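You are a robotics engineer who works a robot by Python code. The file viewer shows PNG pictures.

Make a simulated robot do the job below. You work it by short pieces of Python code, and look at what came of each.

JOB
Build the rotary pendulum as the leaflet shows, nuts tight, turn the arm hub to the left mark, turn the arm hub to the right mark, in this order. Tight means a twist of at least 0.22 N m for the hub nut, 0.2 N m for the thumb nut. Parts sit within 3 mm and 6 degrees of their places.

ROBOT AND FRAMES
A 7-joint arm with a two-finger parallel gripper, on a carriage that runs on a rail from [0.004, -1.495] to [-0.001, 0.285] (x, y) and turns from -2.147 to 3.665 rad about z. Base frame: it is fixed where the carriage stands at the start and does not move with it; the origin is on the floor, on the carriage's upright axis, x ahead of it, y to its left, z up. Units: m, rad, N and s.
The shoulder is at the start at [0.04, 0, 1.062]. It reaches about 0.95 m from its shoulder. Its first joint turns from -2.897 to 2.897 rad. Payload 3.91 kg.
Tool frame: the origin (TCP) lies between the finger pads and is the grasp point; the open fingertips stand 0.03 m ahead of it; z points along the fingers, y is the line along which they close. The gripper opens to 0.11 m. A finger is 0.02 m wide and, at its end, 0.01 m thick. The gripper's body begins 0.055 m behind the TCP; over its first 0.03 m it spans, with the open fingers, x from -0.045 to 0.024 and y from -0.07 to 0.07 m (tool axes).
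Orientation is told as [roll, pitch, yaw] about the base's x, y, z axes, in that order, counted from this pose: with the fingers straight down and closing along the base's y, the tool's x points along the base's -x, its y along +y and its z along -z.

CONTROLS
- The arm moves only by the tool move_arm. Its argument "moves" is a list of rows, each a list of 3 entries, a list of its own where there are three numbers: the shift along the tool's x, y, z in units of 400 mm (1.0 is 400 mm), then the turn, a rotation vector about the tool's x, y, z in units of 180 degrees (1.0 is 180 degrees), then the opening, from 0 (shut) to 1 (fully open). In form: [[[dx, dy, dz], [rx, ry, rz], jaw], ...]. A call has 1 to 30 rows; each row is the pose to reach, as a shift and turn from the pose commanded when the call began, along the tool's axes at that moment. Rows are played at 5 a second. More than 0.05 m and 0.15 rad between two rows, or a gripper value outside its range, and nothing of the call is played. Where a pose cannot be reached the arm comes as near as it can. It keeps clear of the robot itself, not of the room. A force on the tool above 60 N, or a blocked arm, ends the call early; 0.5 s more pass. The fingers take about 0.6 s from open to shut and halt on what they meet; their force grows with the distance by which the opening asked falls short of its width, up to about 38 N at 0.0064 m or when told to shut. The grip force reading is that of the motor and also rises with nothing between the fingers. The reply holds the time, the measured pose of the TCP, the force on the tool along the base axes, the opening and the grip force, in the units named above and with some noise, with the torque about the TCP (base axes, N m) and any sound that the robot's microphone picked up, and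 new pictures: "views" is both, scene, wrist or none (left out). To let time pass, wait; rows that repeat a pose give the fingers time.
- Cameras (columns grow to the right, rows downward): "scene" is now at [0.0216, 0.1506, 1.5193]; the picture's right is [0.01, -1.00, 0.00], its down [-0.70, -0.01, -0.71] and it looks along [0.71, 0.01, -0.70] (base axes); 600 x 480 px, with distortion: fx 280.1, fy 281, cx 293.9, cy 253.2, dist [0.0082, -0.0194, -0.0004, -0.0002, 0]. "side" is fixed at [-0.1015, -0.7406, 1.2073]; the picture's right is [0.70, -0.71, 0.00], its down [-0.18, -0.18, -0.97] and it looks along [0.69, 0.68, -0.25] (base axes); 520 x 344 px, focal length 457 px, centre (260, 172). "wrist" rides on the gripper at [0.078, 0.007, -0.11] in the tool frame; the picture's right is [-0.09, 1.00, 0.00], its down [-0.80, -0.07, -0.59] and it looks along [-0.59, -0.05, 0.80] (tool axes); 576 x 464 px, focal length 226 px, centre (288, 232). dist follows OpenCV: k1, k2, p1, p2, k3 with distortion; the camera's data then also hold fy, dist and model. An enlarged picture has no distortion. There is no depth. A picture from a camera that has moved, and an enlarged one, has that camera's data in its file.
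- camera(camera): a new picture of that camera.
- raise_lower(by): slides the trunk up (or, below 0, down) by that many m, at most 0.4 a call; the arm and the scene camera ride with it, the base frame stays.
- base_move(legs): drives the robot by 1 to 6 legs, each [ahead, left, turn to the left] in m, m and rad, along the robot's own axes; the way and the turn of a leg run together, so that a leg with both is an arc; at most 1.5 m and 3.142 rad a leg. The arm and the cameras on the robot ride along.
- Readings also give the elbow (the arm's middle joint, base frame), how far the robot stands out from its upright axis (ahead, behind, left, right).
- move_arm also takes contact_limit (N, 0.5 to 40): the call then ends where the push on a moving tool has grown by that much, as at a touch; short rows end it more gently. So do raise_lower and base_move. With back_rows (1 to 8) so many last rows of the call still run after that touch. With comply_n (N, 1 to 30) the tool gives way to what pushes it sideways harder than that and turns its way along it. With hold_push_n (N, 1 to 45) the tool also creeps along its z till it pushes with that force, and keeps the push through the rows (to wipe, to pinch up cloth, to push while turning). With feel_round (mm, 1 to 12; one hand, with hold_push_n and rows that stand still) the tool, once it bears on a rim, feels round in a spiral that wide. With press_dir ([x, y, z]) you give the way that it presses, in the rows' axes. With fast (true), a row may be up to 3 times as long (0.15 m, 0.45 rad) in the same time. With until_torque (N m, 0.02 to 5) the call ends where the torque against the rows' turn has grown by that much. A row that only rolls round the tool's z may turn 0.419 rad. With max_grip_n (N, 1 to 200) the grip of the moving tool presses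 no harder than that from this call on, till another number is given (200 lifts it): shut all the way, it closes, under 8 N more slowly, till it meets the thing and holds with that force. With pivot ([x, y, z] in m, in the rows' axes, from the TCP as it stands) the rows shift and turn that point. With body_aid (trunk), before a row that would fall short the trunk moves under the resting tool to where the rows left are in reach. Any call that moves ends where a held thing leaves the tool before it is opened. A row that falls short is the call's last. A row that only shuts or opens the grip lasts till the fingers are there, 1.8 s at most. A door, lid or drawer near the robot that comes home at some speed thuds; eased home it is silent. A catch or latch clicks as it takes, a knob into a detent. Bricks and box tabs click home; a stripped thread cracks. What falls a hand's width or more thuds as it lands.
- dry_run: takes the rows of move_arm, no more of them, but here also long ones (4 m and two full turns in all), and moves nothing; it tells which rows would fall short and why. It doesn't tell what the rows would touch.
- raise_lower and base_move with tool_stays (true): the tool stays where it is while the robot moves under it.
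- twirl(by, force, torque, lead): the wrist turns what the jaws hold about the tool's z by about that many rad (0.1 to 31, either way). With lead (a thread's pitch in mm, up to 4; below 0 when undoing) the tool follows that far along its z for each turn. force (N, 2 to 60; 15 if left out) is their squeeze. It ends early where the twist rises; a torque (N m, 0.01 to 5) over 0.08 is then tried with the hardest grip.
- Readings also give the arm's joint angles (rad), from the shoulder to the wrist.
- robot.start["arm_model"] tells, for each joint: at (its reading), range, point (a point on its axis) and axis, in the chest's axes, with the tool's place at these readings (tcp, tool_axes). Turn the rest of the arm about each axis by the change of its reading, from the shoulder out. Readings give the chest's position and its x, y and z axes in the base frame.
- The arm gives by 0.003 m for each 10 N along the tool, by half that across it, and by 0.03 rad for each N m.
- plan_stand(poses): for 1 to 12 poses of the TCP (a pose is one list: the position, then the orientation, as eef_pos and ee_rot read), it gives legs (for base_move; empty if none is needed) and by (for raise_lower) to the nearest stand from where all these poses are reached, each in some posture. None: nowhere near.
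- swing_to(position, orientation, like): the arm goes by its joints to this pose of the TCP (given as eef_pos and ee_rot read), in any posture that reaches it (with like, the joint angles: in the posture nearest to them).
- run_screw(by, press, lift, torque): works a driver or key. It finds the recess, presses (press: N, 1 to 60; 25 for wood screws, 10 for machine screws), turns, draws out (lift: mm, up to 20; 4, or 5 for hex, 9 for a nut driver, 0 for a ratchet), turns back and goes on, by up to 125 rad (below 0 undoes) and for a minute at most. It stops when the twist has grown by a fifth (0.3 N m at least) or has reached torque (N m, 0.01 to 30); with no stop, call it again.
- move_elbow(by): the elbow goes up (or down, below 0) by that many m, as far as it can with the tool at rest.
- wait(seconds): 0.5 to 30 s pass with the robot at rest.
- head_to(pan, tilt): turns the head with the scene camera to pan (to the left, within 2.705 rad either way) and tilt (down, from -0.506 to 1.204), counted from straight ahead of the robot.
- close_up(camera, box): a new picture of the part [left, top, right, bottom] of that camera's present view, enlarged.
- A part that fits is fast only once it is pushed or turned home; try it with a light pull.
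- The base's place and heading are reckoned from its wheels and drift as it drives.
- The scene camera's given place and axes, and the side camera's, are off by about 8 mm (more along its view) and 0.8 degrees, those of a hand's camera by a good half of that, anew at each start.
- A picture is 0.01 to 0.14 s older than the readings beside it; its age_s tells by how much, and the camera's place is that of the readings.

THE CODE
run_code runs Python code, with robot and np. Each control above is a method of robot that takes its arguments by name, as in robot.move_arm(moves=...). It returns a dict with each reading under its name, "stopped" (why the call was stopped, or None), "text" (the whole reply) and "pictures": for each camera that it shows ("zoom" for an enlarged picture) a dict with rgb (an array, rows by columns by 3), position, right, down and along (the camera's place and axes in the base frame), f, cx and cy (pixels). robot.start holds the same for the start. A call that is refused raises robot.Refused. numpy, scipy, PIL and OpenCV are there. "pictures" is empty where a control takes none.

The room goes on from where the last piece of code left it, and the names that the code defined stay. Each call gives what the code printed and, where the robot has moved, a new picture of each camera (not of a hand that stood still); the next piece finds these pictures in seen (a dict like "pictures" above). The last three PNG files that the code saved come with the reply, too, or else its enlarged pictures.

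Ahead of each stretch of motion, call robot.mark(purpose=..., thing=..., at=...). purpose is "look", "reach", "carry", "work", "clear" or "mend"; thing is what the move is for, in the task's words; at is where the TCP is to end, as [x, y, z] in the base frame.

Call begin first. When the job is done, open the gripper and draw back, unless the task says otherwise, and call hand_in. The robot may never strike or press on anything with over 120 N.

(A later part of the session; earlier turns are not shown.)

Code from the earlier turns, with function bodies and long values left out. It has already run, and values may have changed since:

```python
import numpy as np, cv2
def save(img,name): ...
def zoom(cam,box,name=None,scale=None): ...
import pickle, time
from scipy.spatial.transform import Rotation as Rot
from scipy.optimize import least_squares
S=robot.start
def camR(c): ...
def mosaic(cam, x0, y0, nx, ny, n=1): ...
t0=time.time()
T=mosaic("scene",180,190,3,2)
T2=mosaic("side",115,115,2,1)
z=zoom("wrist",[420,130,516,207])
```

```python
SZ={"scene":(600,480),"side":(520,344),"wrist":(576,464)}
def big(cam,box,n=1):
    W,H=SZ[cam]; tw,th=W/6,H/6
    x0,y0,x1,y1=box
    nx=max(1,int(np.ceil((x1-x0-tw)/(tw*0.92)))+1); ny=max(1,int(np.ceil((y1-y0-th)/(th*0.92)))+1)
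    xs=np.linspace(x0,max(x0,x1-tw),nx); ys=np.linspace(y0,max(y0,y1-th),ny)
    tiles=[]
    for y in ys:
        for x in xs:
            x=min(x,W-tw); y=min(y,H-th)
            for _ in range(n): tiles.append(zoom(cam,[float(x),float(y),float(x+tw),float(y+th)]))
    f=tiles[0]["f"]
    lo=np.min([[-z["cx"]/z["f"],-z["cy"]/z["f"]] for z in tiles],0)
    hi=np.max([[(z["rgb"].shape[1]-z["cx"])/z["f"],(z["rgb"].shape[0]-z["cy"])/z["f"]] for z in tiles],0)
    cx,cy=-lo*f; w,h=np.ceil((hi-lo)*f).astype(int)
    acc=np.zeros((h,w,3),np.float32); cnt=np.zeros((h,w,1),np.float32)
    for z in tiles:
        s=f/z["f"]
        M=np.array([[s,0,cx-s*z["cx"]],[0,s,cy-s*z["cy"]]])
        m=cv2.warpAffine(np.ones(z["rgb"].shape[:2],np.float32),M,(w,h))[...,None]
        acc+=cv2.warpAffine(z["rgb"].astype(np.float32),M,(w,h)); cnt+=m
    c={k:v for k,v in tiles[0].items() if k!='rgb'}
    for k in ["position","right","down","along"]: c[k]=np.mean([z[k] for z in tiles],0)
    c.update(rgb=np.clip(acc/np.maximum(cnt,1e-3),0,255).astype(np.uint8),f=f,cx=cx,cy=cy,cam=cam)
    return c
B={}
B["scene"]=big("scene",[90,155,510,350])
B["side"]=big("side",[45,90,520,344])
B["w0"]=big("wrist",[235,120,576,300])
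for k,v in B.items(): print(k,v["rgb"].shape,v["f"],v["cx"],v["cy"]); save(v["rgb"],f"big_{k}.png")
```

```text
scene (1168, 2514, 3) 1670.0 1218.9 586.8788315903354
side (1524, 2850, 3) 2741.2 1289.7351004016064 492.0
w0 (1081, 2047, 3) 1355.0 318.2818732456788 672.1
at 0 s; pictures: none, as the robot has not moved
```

View /workdir/runs/start0/big_scene.png

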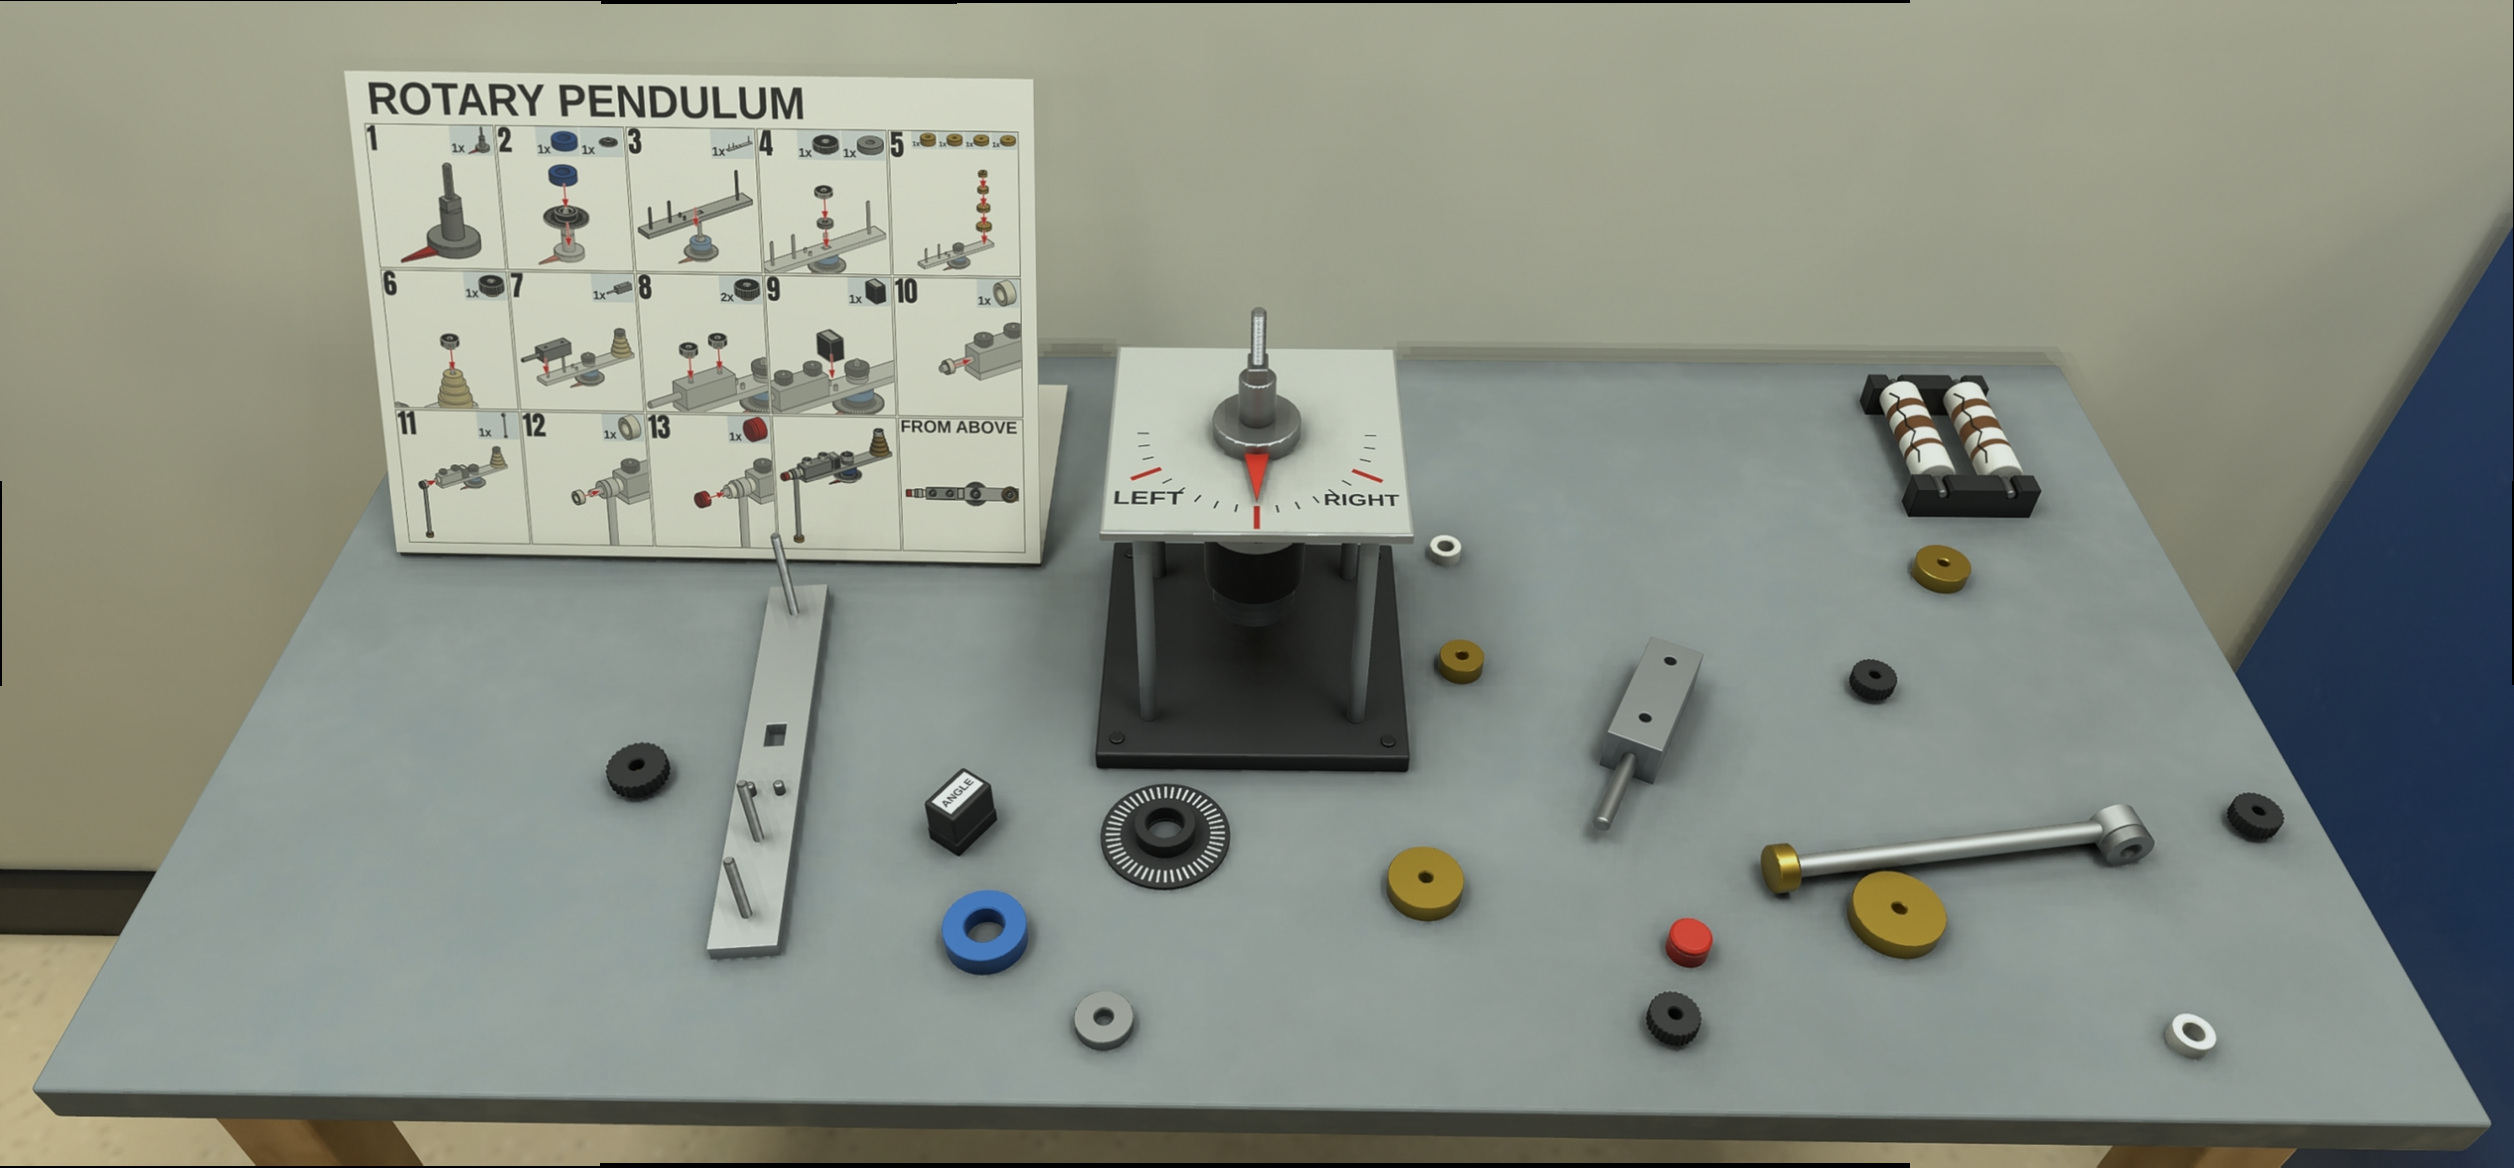

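View /workdir/runs/start0/big_side.png

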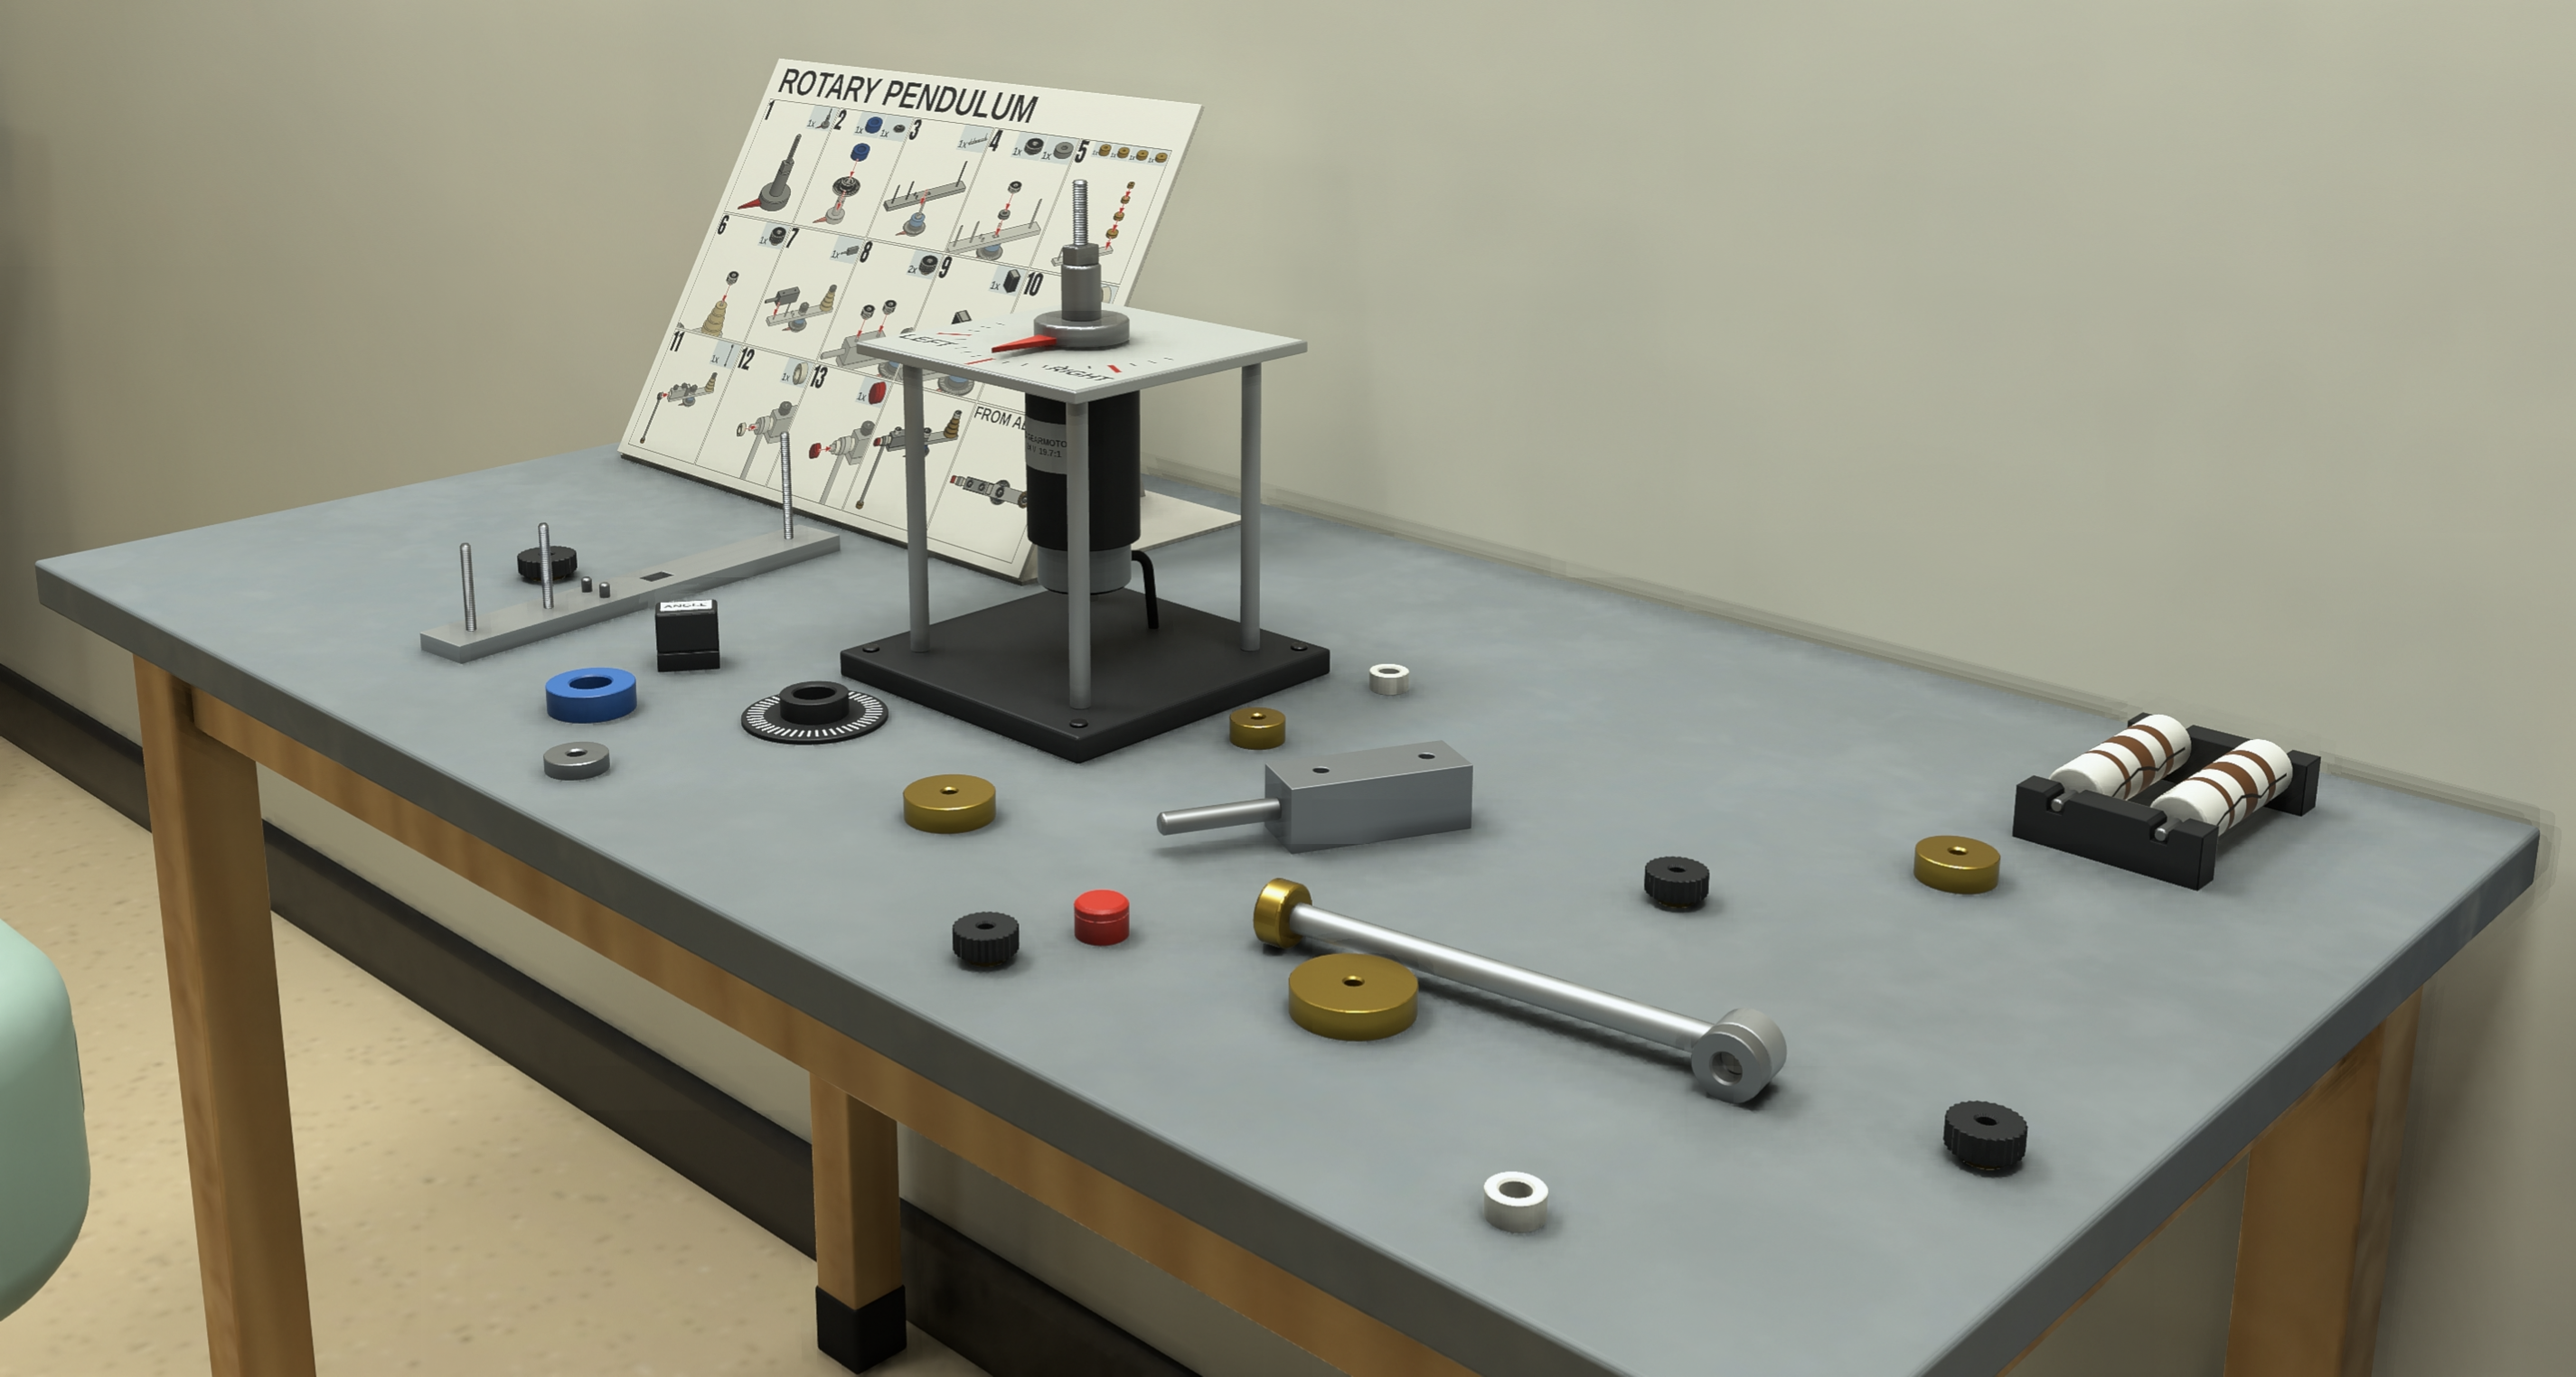

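View /workdir/runs/start0/big_w0.png

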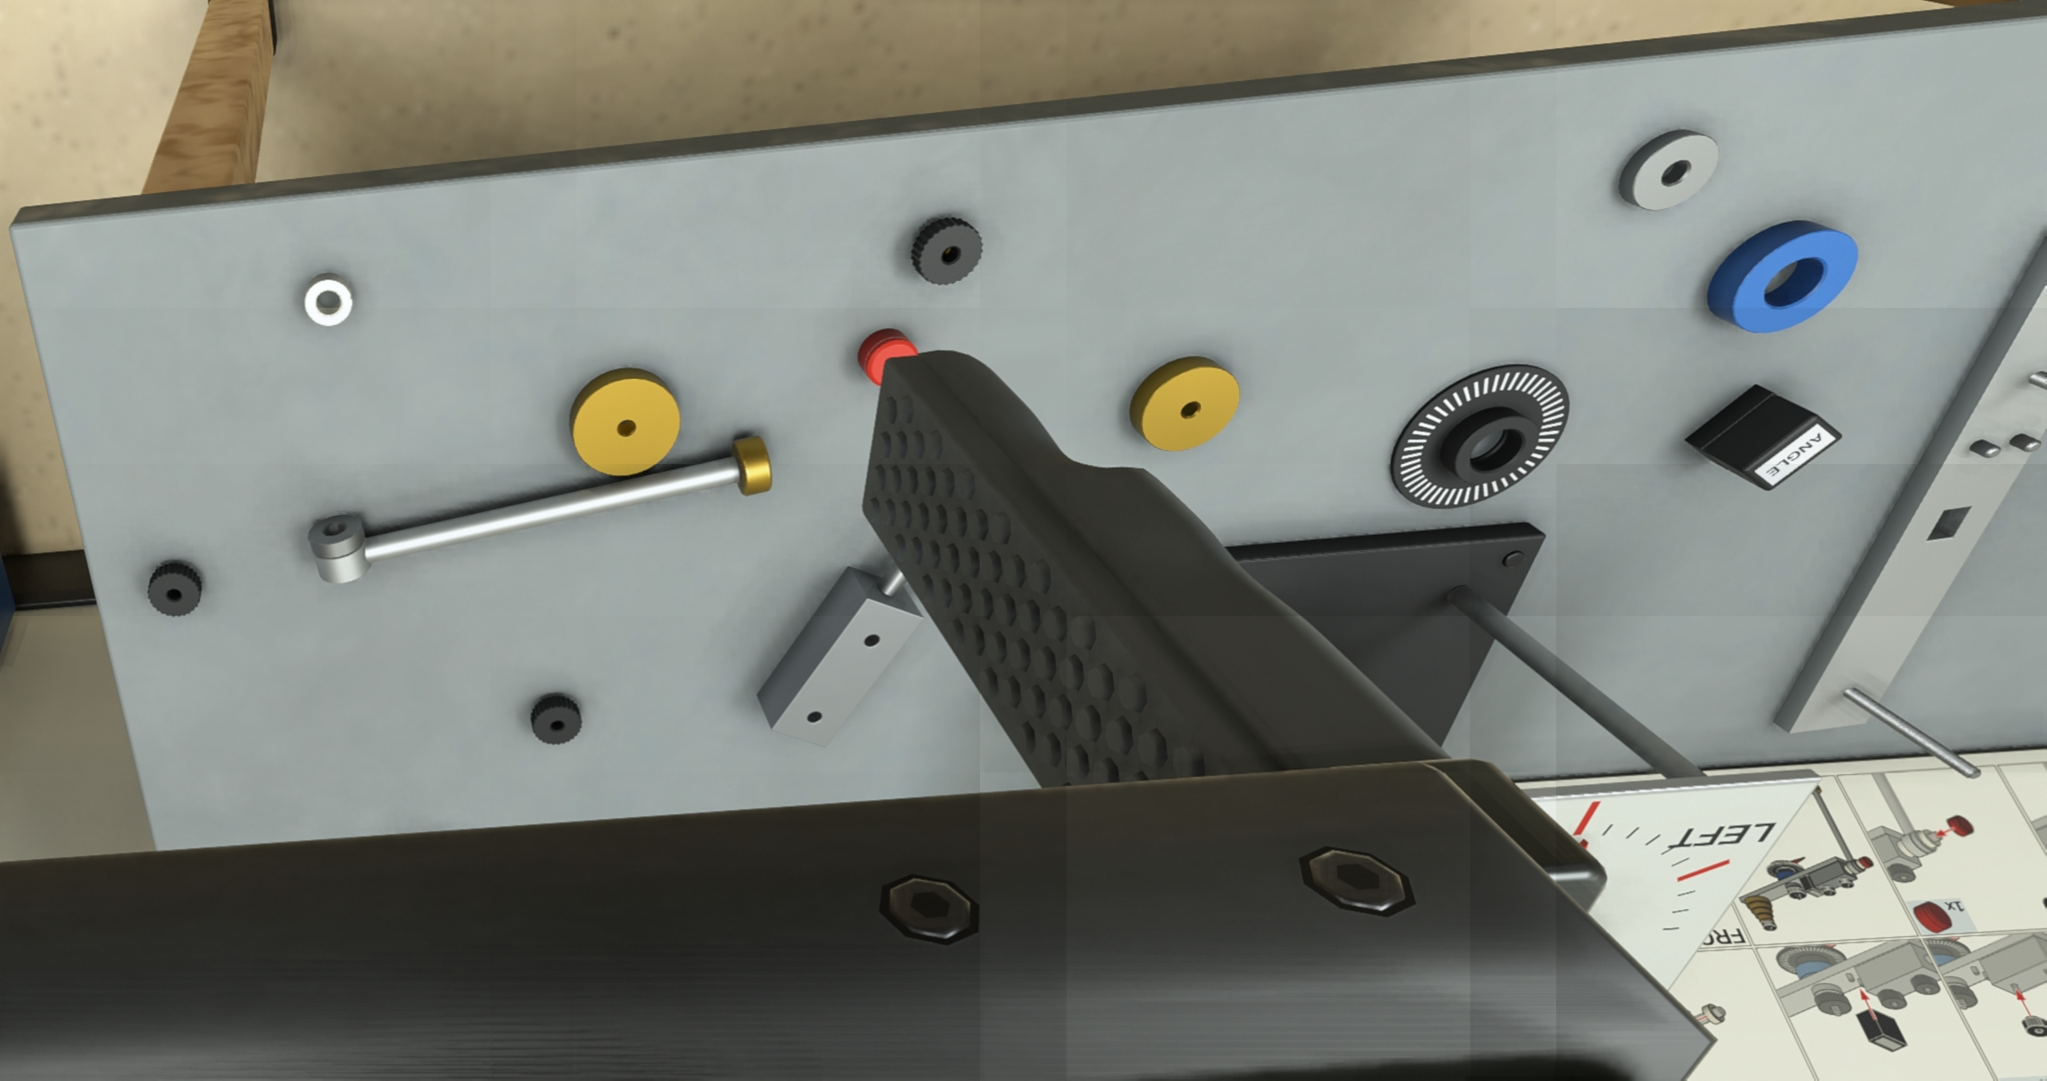

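```python
k=2850/2576
obs0={
'washer':((1103.5,1016),(576,752),(1675,172)),
'blue':((984,924.5),(591,682),(1793,281)),
'enc':((1165,822),(814.5,691.5),(1495,449)),
'w2':((1426,877),(949,790),(1190.5,409)),
'nutA':((1675,1013),(985.5,925.5),(951,254.5)),
'w1':((1899.5,908),(1353,981),(626.5,427.5)),
'spN':((2193.5,1032),(1515.5,1189),(328.5,302)),
'nutB':((2258,810.5),(1987,1121),(174,594)),
'nutC':((1875,675),(1677,869.5),(557,724.5)),
'bh1':((1645,717.5),(1321,769.5),(871.5,640)),
'bh2':((1670,660.5),(1426.5,756),(814.5,716.5)),
'w3':((1943.5,562.5),(1958,851),None),
'w4':((1462,655.5),(1257.5,716.5),None),
'spF':((1445.5,545.5),(1389,671),None),
'hnut':((636.5,764.5),(547,553),None),
'cap':((1690.5,935),(1101.5,902),None),
'hubtop':((1259,311),(1080,181),None),
'st1':((728.5,860),(465,545),None),
'st2':((742,783.5),(543,524),None),
'st3':((775.5,537),(784.5,433),(1975,772)),
'pFL':((1100.5,530),(857,342),(1822,783)),
'pFR':((1413.5,535),(1076,389),None),
'pBR':((1394,350),(1307,343),None),
'tFL':((33,1089),(36,563),None),
'tFR':((2491,1122),None,(11,228)),
'sq':((775,734.5),(656,576),(1949,524)),
'bFL':((1116.5,737),(870,648.5),(1513,559)),
'bFR':((1388,740.5),(1079,722),None),
'shaft':((1602,823),(1162,824),None),
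'ptr':((1256.5,500),(992,350),None),
}
OBS=[]
for n,(a,b,c) in obs0.items():
    if a: OBS.append(('scene',n,np.array(a,float)))
    if b: OBS.append(('side',n,np.array(b,float)*k))
    if c: OBS.append(('w0',n,np.array(c,float)))
def cpose(c,d=None):
    R=camR(c); p=np.array(c["position"],float)
    if d is not None:
        p=p+R@d[:3]; R=R@Rot.from_rotvec(d[3:]).as_matrix()
    return R,p
def proj_(c,R,p,X):
    q=(np.atleast_2d(X)-p)@R
    return np.stack([c["f"]*q[:,0]/q[:,2]+c["cx"],c["f"]*q[:,1]/q[:,2]+c["cy"]],1)
def ray_(c,R,uv):
    uv=np.atleast_2d(uv); d=np.stack([(uv[:,0]-c["cx"])/c["f"],(uv[:,1]-c["cy"])/c["f"],np.ones(len(uv))],1)@R.T
    return d/np.linalg.norm(d,axis=1)[:,None]
def tri(rays):
    A=np.zeros((3,3));b=np.zeros(3)
    for p,d in rays:
        M=np.eye(3)-np.outer(d,d);A+=M;b+=M@p
    return np.linalg.solve(A,b)
names=list(obs0)
P0={}
for n in names:
    rs=[]
    for cn,m,uv in OBS:
        if m==n:
            R,p=cpose(B[cn]); rs.append((p,ray_(B[cn],R,uv)[0]))
    P0[n]=tri(rs)
def res(x):
    D={'scene':x[:6],'side':x[6:12],'w0':x[12:18]}
    P=dict(zip(names,x[18:].reshape(-1,3)))
    r=[]
    cp={cn:cpose(B[cn],D[cn]) for cn in D}
    for cn,n,uv in OBS: r+=list((proj_(B[cn],*cp[cn],P[n])[0]-uv)/1.0)
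    for cn,s in (('scene',1),('side',1),('w0',.55)):
        r+=list(D[cn][:3]/(np.array([.004,.004,.007])*s))+list(D[cn][3:]/(np.radians(.5)*s))
    for g in (['w1','w2','w3','w4'],['nutA','nutB','nutC'],['spN','spF'],['tFL','tFR'],['pFL','pFR','pBR']):
        zs=np.array([P[n][2] for n in g]); r+=list((zs-zs.mean())/.0004)
    return np.array(r)
x0=np.r_[np.zeros(18),np.concatenate([P0[n] for n in names])]
s=least_squares(res,x0,loss='soft_l1',f_scale=2,x_scale=1e-3)
print(s.x[:18].reshape(3,6), np.sqrt(np.mean(s.fun**2)))
P=dict(zip(names,s.x[18:].reshape(-1,3)))
for n in names: print(n,P[n],P0[n], np.round([np.linalg.norm(s.fun[2*i:2*i+2]) for i,o in enumerate(OBS) if o[1]==n],1))
DC={'scene':s.x[:6],'side':s.x[6:12],'wrist':s.x[12:18]}
```

```text
[[-0.0028  0.0003 -0.0013  0.011  -0.0118 -0.0114]
 [-0.0017  0.0001  0.0097  0.008  -0.0072 -0.0007]
 [-0.0018  0.0002 -0.0003  0.0048 -0.0071  0.0013]] 0.5096854135255068
washer [0.4674 0.2213 0.7891] [0.4656 0.2151 0.7868] [0.4 0.4 0.5]
blue [0.5163 0.2863 0.7945] [0.5143 0.279  0.7927] [0.7 0.7 1.1]
enc [0.5847 0.1957 0.795 ] [0.5818 0.1881 0.7932] [0.8 0.9 1.1]
w2 [0.5528 0.0562 0.7933] [0.5499 0.0495 0.7907] [0.2 0.3 0.1]
nutA [ 0.4726 -0.0613  0.7944] [ 0.4702 -0.0666  0.7906] [0.3 0.1 0.3]
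w1 [ 0.5391 -0.1899  0.7931] [ 0.5365 -0.1958  0.7883] [0.3 0.3 0.3]
spN [ 0.4708 -0.3165  0.7903] [ 0.4684 -0.3224  0.7837] [0.5 0.2 0.1]
nutB [ 0.6074 -0.4035  0.7942] [ 0.6048 -0.411   0.7879] [0.4 0.2 0.2]
nutC [ 0.7044 -0.2191  0.7945] [ 0.7004 -0.2265  0.7908] [0.2 0.3 0.1]
bh1 [ 0.6529 -0.0725  0.811 ] [ 0.6491 -0.0797  0.8081] [0.2 0.1 0.1]
bh2 [ 0.6976 -0.094   0.8109] [ 0.6933 -0.1016  0.8082] [0.2 0.1 0.2]
w3 [ 0.8047 -0.2886  0.7932] [ 0.7932 -0.3062  0.7872] [0.  0.1]
w4 [0.716  0.0238 0.7932] [0.7109 0.008  0.7851] [0.3 0.2]
spF [0.8158 0.0264 0.7906] [0.8097 0.0089 0.7826] [0.5 0.4]
hnut [0.6182 0.4952 0.7953] [0.6209 0.4838 0.7846] [0.3 0.3]
cap [ 0.5187 -0.0773  0.7944] [ 0.5131 -0.0908  0.7873] [0.1 0.1]
hubtop [0.7213 0.1498 1.0355] [0.7195 0.1348 1.0272] [0. 0.]
st1 [0.5222 0.4119 0.8377] [0.5243 0.4018 0.8278] [0.3 0.3]
st2 [0.5711 0.4161 0.8383] [0.5731 0.4051 0.8284] [0. 0.]
st3 [0.7429 0.4322 0.8561] [0.7374 0.4187 0.8564] [0.3 1.1 0.6]
pFL [0.6433 0.2285 0.9559] [0.6383 0.2177 0.9556] [1.3 1.7 2.2]
pFR [0.6438 0.0704 0.956 ] [0.6406 0.056  0.9486] [1.1 1.8]
pBR [0.8009 0.0717 0.9552] [0.7974 0.0553 0.9463] [0.6 1.3]
tFL [0.4208 0.74   0.7795] [0.4275 0.7364 0.7667] [0.1 0.5]
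tFR [ 0.4311 -0.4458  0.7798] [ 0.4199 -0.442   0.7886] [0.7 0.5]
sq [0.6454 0.4237 0.7913] [0.6419 0.4128 0.7909] [0.2 0.8 0.6]
bFL [0.6439 0.2267 0.7959] [0.6402 0.2178 0.7947] [0.5 0.9 0.4]
bFR [0.6451 0.0719 0.7964] [0.6413 0.0573 0.7881] [0.4 0.3]
shaft [ 0.5881 -0.0413  0.7961] [ 0.5829 -0.0556  0.7887] [1.1 0.7]
ptr [0.6628 0.1495 0.9602] [0.6611 0.1353 0.952 ] [0.4 0.3]
at 0 s; pictures: none, as the robot has not moved
```

```python
B["sideF"]=big("side",[205,0,320,66]); save(cv2.resize(B["sideF"]["rgb"],None,fx=2,fy=2,interpolation=cv2.INTER_CUBIC),"f1.png")
B["w0F"]=big("wrist",[140,165,500,285]); save(B["w0F"]["rgb"],"f2.png")
c=big("scene",[165,195,265,250],n=6)
save(cv2.resize(c["rgb"],None,fx=3,fy=3,interpolation=cv2.INTER_LANCZOS4)[:1100],"f3.png")
for k_ in ["sideF","w0F"]: print(B[k_]["rgb"].shape,B[k_]["f"],B[k_]["cx"],B[k_]["cy"])
```

```text
(396, 690, 3) 2741.2 329.9 1031.6
(721, 2161, 3) 1355.0 888.0 402.1000000000001
at 0 s; pictures: f1.png, f3.png
```

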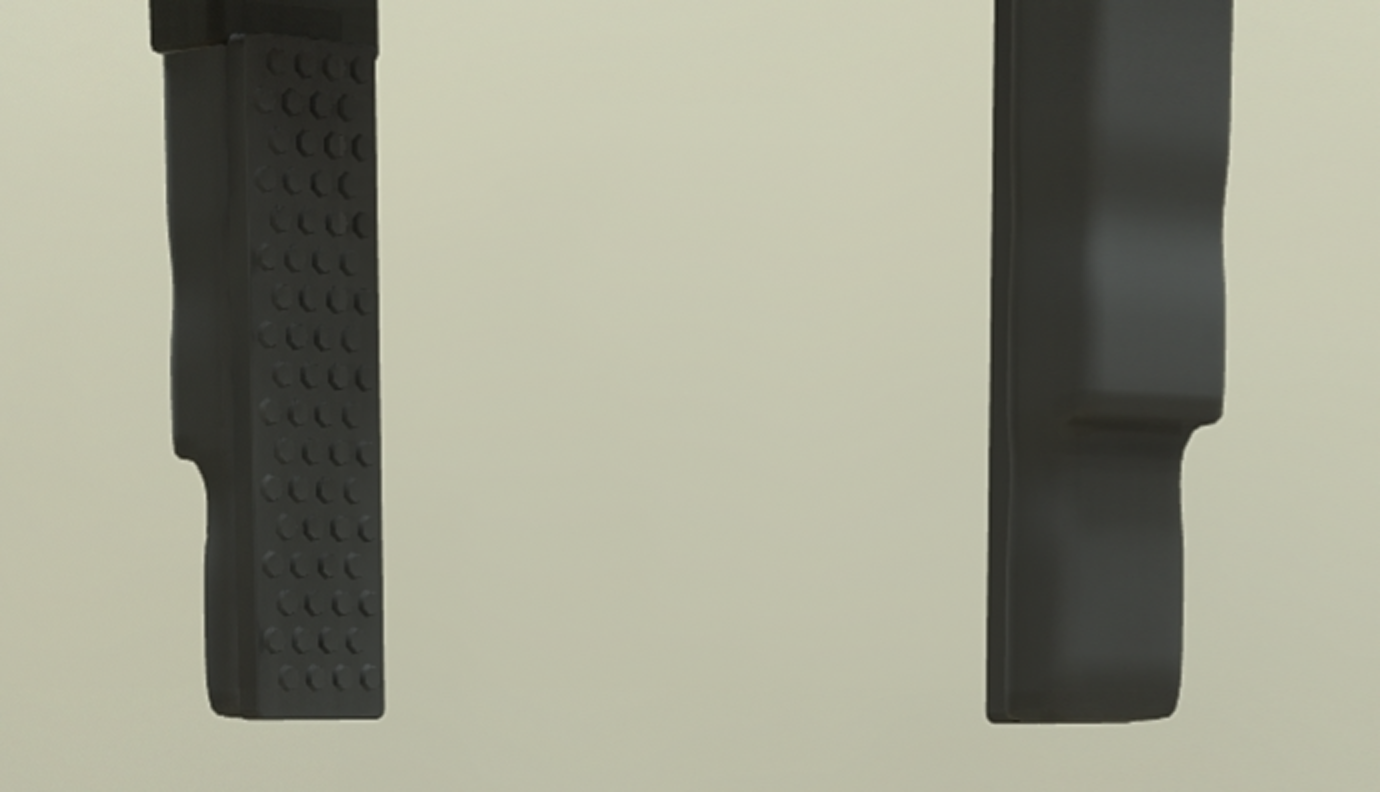

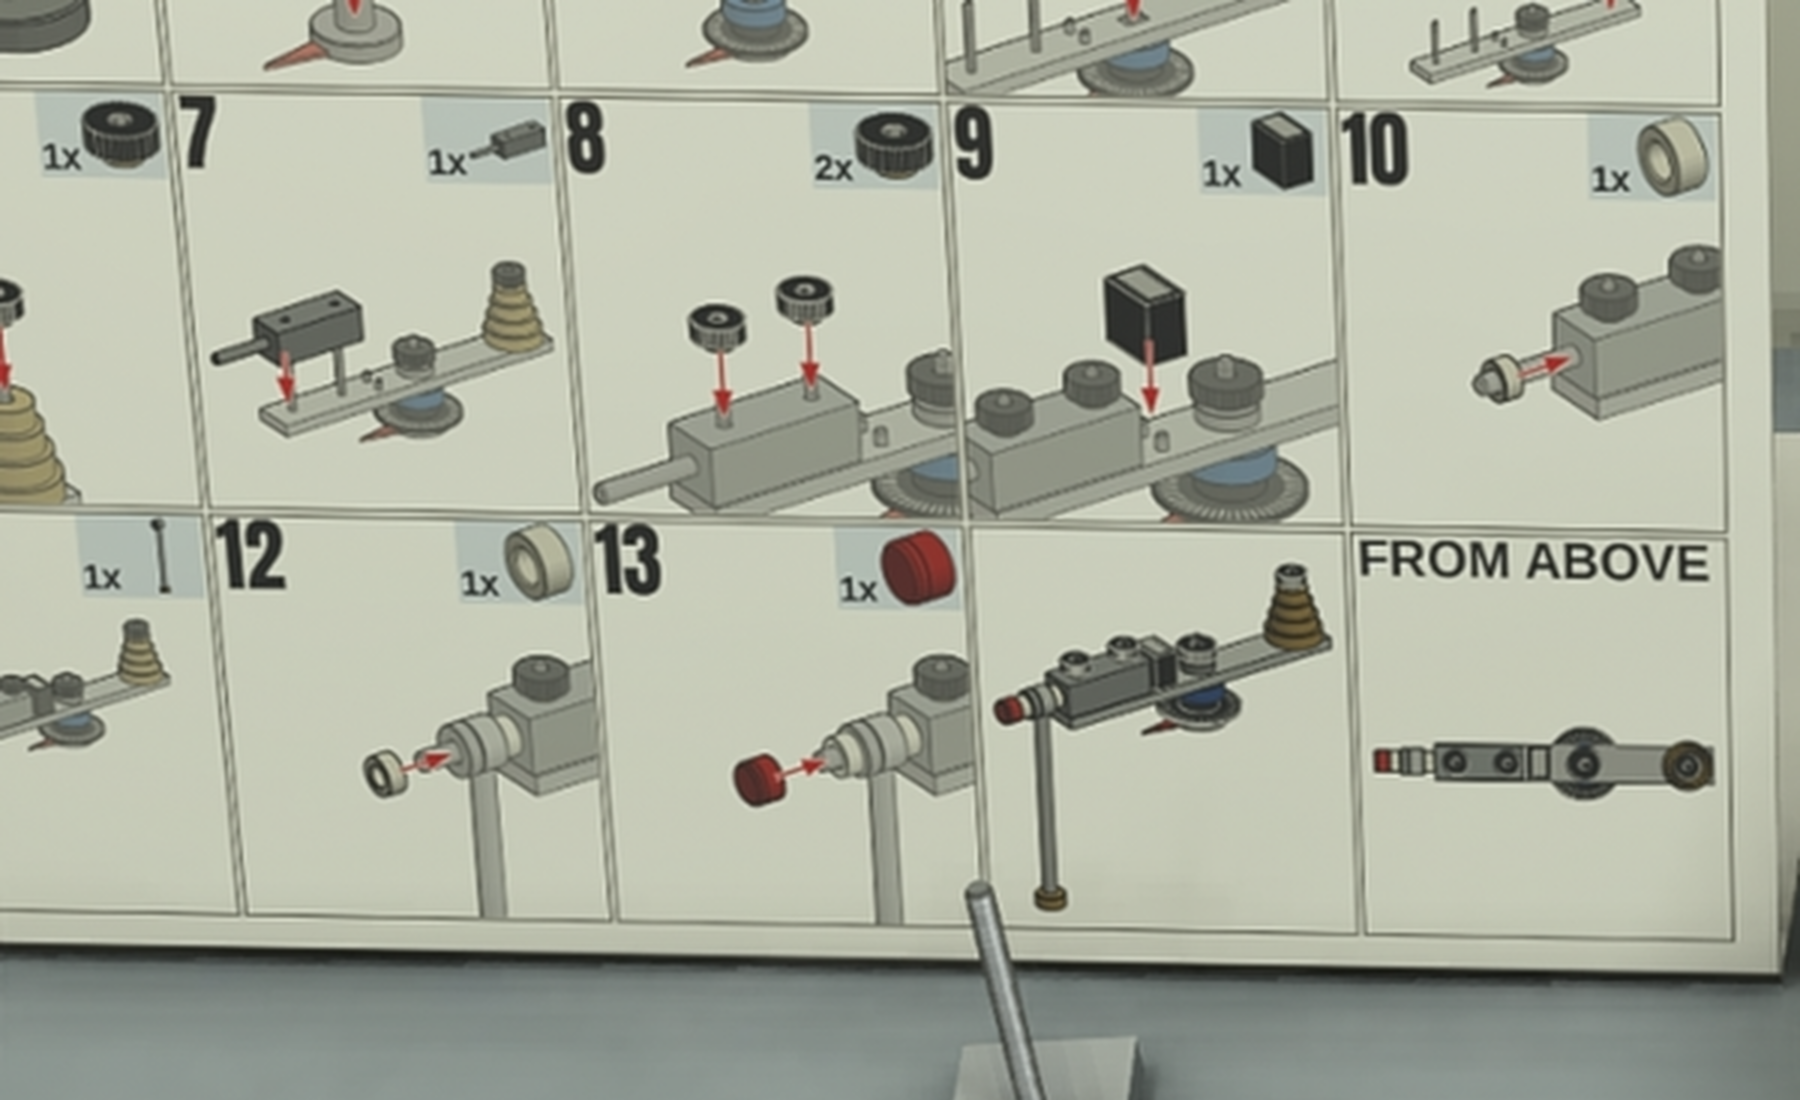

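```python
def crop(c,u0,v0,u1,v1,s=2,gamma=1.0,grid=20):
    im=c["rgb"][max(0,v0):v1,max(0,u0):u1]; u0=max(0,u0); v0=max(0,v0)
    im=(255*(im/255.)**gamma).astype(np.uint8)
    im=cv2.resize(im,None,fx=s,fy=s,interpolation=cv2.INTER_CUBIC)
    if grid:
        for u in range((u0//grid+1)*grid,u1,grid):
            x=int((u-u0+.5)*s); cv2.line(im,(x,0),(x,6),(255,255,0),1)
            if (u//grid)%2==0: cv2.putText(im,str(u),(x-14,18),0,.38,(255,255,0),1,cv2.LINE_AA)
        for v in range((v0//grid+1)*grid,v1,grid):
            y=int((v-v0+.5)*s); cv2.line(im,(0,y),(6,y),(255,255,0),1)
            if (v//grid)%2==0: cv2.putText(im,str(v),(8,y+4),0,.38,(255,255,0),1,cv2.LINE_AA)
    return im
def hcat(ims):
    h=max(i.shape[0] for i in ims); return np.hstack([np.pad(i,((0,h-i.shape[0]),(0,4),(0,0))) for i in ims])
def vcat(ims):
    w=max(i.shape[1] for i in ims); return np.vstack([np.pad(i,((0,4),(0,w-i.shape[1]),(0,0))) for i in ims])
R0=np.diag([-1.,1,-1])
def Rof(e): return Rot.from_euler('xyz',e).as_matrix()@R0
def eof(R): return Rot.from_matrix(R@R0.T).as_euler('xyz')
def drawpts(im,uvs,u0,v0,s,col=(255,0,0),r=2):
    for u,v in uvs: cv2.circle(im,(int(round(((u-u0+.5)*s-.5)*16)),int(round(((v-v0+.5)*s-.5)*16))),r*16,col,1,cv2.LINE_AA,4)
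B["sceneF"]=big("scene",[500,195,600,275])
tp=np.array(S["eef_pos"]);tR=Rof(S["ee_rot"])
cor=np.array([[sx*.01,sy*.055,.03] for sy in(1,-1) for sx in (1,-1)])@tR.T+tp
ims=[]
for cn,dn,boxes in (("w0F","wrist",[(330,130,560,400),(1380,40,1610,310)]),("sceneF","scene",[(180,250,410,470)])):
    c=B[cn]; uv=proj_(c,*cpose(c,DC[dn]),cor); print(cn,uv)
    for b in boxes:
        im=crop(c,*b,s=2,gamma=.55); drawpts(im,uv,b[0],b[1],2); ims.append(im)
c=B["sideF"]; print(proj_(c,*cpose(c,DC['side']),cor))
save(hcat(ims),"f.png")
print([robot.camera(camera="side").get("eef_pos") for _ in range(4)])
print(robot.camera(camera="side").keys())
```

```text
w0F [[1406.0751  118.1467]
 [1384.0199  274.0448]
 [ 432.0696  200.1069]
 [ 479.1823  344.3307]]
sceneF [[323.6507 414.7207]
 [277.7027 363.5464]
 [731.6102 421.3406]
 [672.3264 369.7293]]
[[152.5673 346.419 ]
 [217.4166 346.288 ]
 [515.9021 345.8428]
 [580.6575 345.7081]]
[None, None, None, None]
dict_keys(['stopped', 'text', 'taken', 'pictures'])
at 0 s; pictures: f.png
```

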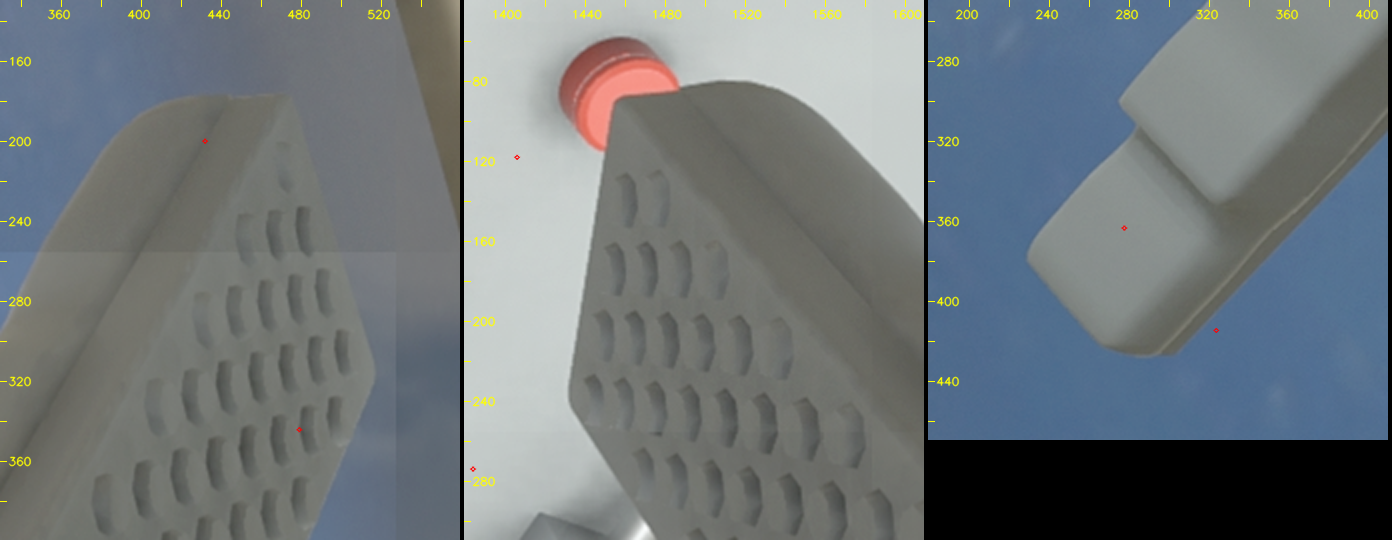

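```python
for _ in range(3):
    r=robot.camera(camera="wrist"); c=r["pictures"]["wrist"]; print(r["text"][:200],c["position"],c["right"],c["along"])
FOBS=[('w0F',(1,1),(1455.5,87.5)),('w0F',(1,-1),(1430.5,240)),('w0F',(-1,1),(475.5,176.5)),('w0F',(-1,-1),(518,318)),
('sideF',(1,1),(127.5,358.3)),('sideF',(1,-1),(192,358.3)),('sideF',(-1,1),(493.3,361.3)),('sceneF',(1,1),(300.5,428))]
def res(x):
    D={'scene':x[:6],'side':x[6:12],'w0':x[12:18]}
    fz,fw,fo=x[18:21]
    P=dict(zip(names,x[21:].reshape(-1,3)))
    r=[]
    cp={cn:cpose(B[cn],D[cn]) for cn in D}
    for cn,(sy,sx),uv in FOBS:
        X=tR@np.array([sx*fw,sy*fo,fz])+tp
        r+=list((proj_(B[cn],*cp[cn[:-1]],X)[0]-uv)/1.5)
    for cn,n,uv in OBS: r+=list((proj_(B[cn],*cp[cn],P[n])[0]-uv)/0.7)
    for cn,s in (('scene',1),('side',1),('w0',.55)):
        r+=list(D[cn][:3]/(np.array([.005,.005,.008])*s))+list(D[cn][3:]/(np.radians(.6)*s))
    r+=[(fz-.03)/.001,(fw-.01)/.0005,(fo-.055)/.0005]
    for g in (['w1','w2','w3','w4'],['nutA','nutB','nutC'],['spN','spF'],['tFL','tFR']):
        zs=np.array([P[n][2] for n in g]); r+=list((zs-zs.mean())/.0003)
    return np.array(r)
x0=np.r_[s.x[:18],.03,.01,.055,np.concatenate([P[n] for n in names])]
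s=least_squares(res,x0,loss='soft_l1',f_scale=2,x_scale=1e-3)
print(s.x[:18].reshape(3,6),s.x[18:21], np.sqrt(np.mean(s.fun**2)),s.fun[:16])
C=np.linalg.inv(s.jac.T@s.jac); sd=np.sqrt(np.diag(C)); print(sd[:21])
P=dict(zip(names,s.x[21:].reshape(-1,3)))
for i,n in enumerate(names): print(n,P[n],sd[21+3*i:24+3*i])
DC={'scene':s.x[:6],'side':s.x[6:12],'wrist':s.x[12:18]}
```

```text
taken [ 0.2604 -0.2969  1.3431] [0.0883 0.9961 0.0006] [ 0.592  -0.052  -0.8043]
taken [ 0.2604 -0.2969  1.3431] [0.0883 0.9961 0.0006] [ 0.592  -0.052  -0.8043]
taken [ 0.2604 -0.2969  1.3431] [0.0883 0.9961 0.0006] [ 0.592  -0.052  -0.8043]
[[ 0.0013 -0.0054  0.0012  0.0099 -0.0074 -0.0072]
 [-0.     -0.0022  0.0079  0.0074 -0.0017  0.0015]
 [-0.0065  0.0034 -0.0005  0.0053 -0.0106  0.0063]] [0.0304 0.0097 0.0555] 0.6302839589078171 [-0.4125 -0.1618  0.3642  0.5243 -0.3553 -0.1313  0.4024 -0.2868  0.6366  0.5327 -0.3335  0.2162 -0.1355 -0.7618  0.0236 -0.2816]
[0.0029 0.0012 0.003  0.0015 0.0016 0.0012 0.0011 0.0015 0.0038 0.001  0.0017 0.001  0.0003 0.0006 0.0013 0.0015 0.0015 0.0013 0.001  0.0001 0.0004]
washer [0.472  0.2142 0.7922] [0.0014 0.0034 0.0029]
blue [0.5212 0.2789 0.7975] [0.0017 0.0038 0.0029]
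enc [0.5889 0.1881 0.798 ] [0.002  0.0033 0.0029]
w2 [0.5563 0.049  0.7962] [0.0017 0.0024 0.0029]
nutA [ 0.4755 -0.0679  0.7974] [0.0012 0.0016 0.0029]
w1 [ 0.5411 -0.1966  0.796 ] [0.0015 0.0009 0.0029]
spN [ 0.4721 -0.3226  0.7933] [0.0012 0.0006 0.0029]
nutB [ 0.6079 -0.4103  0.7971] [0.002  0.001  0.0029]
nutC [ 0.7058 -0.2268  0.7974] [0.0026 0.001  0.0029]
bh1 [ 0.6553 -0.0801  0.8138] [0.0023 0.0016 0.0028]
bh2 [ 0.6998 -0.1018  0.8137] [0.0026 0.0016 0.0028]
w3 [ 0.8054 -0.2968  0.796 ] [0.0033 0.001  0.0029]
w4 [0.7189 0.0156 0.7961] [0.0027 0.0023 0.0029]
spF [0.8183 0.0176 0.7935] [0.0034 0.0024 0.0029]
hnut [0.6241 0.4867 0.7984] [0.0025 0.0053 0.003 ]
cap [ 0.5214 -0.0841  0.7974] [0.0015 0.0016 0.0029]
hubtop [0.7253 0.1414 1.0378] [0.0027 0.003  0.0016]
st1 [0.5279 0.4042 0.8407] [0.0019 0.0046 0.0027]
st2 [0.5767 0.4081 0.8413] [0.0022 0.0047 0.0027]
st3 [0.7482 0.4231 0.8589] [0.0031 0.0049 0.0026]
pFL [0.6475 0.2201 0.9589] [0.0023 0.0035 0.002 ]
pFR [0.6471 0.0625 0.9591] [0.0022 0.0025 0.002 ]
pBR [0.8047 0.0632 0.957 ] [0.0032 0.0026 0.002 ]
tFL [0.4285 0.7322 0.7828] [0.002  0.0069 0.0031]
tFR [ 0.4316 -0.4513  0.783 ] [0.0011 0.0012 0.0031]
sq [0.6508 0.4152 0.7943] [0.0026 0.0048 0.003 ]
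bFL [0.6482 0.2186 0.7988] [0.0024 0.0035 0.0029]
bFR [0.6484 0.064  0.7993] [0.0023 0.0025 0.0029]
shaft [ 0.5909 -0.0486  0.799 ] [0.0019 0.0018 0.0029]
ptr [0.6667 0.1415 0.9628] [0.0024 0.003  0.002 ]
at 0 s; pictures: none, as the robot has not moved
```

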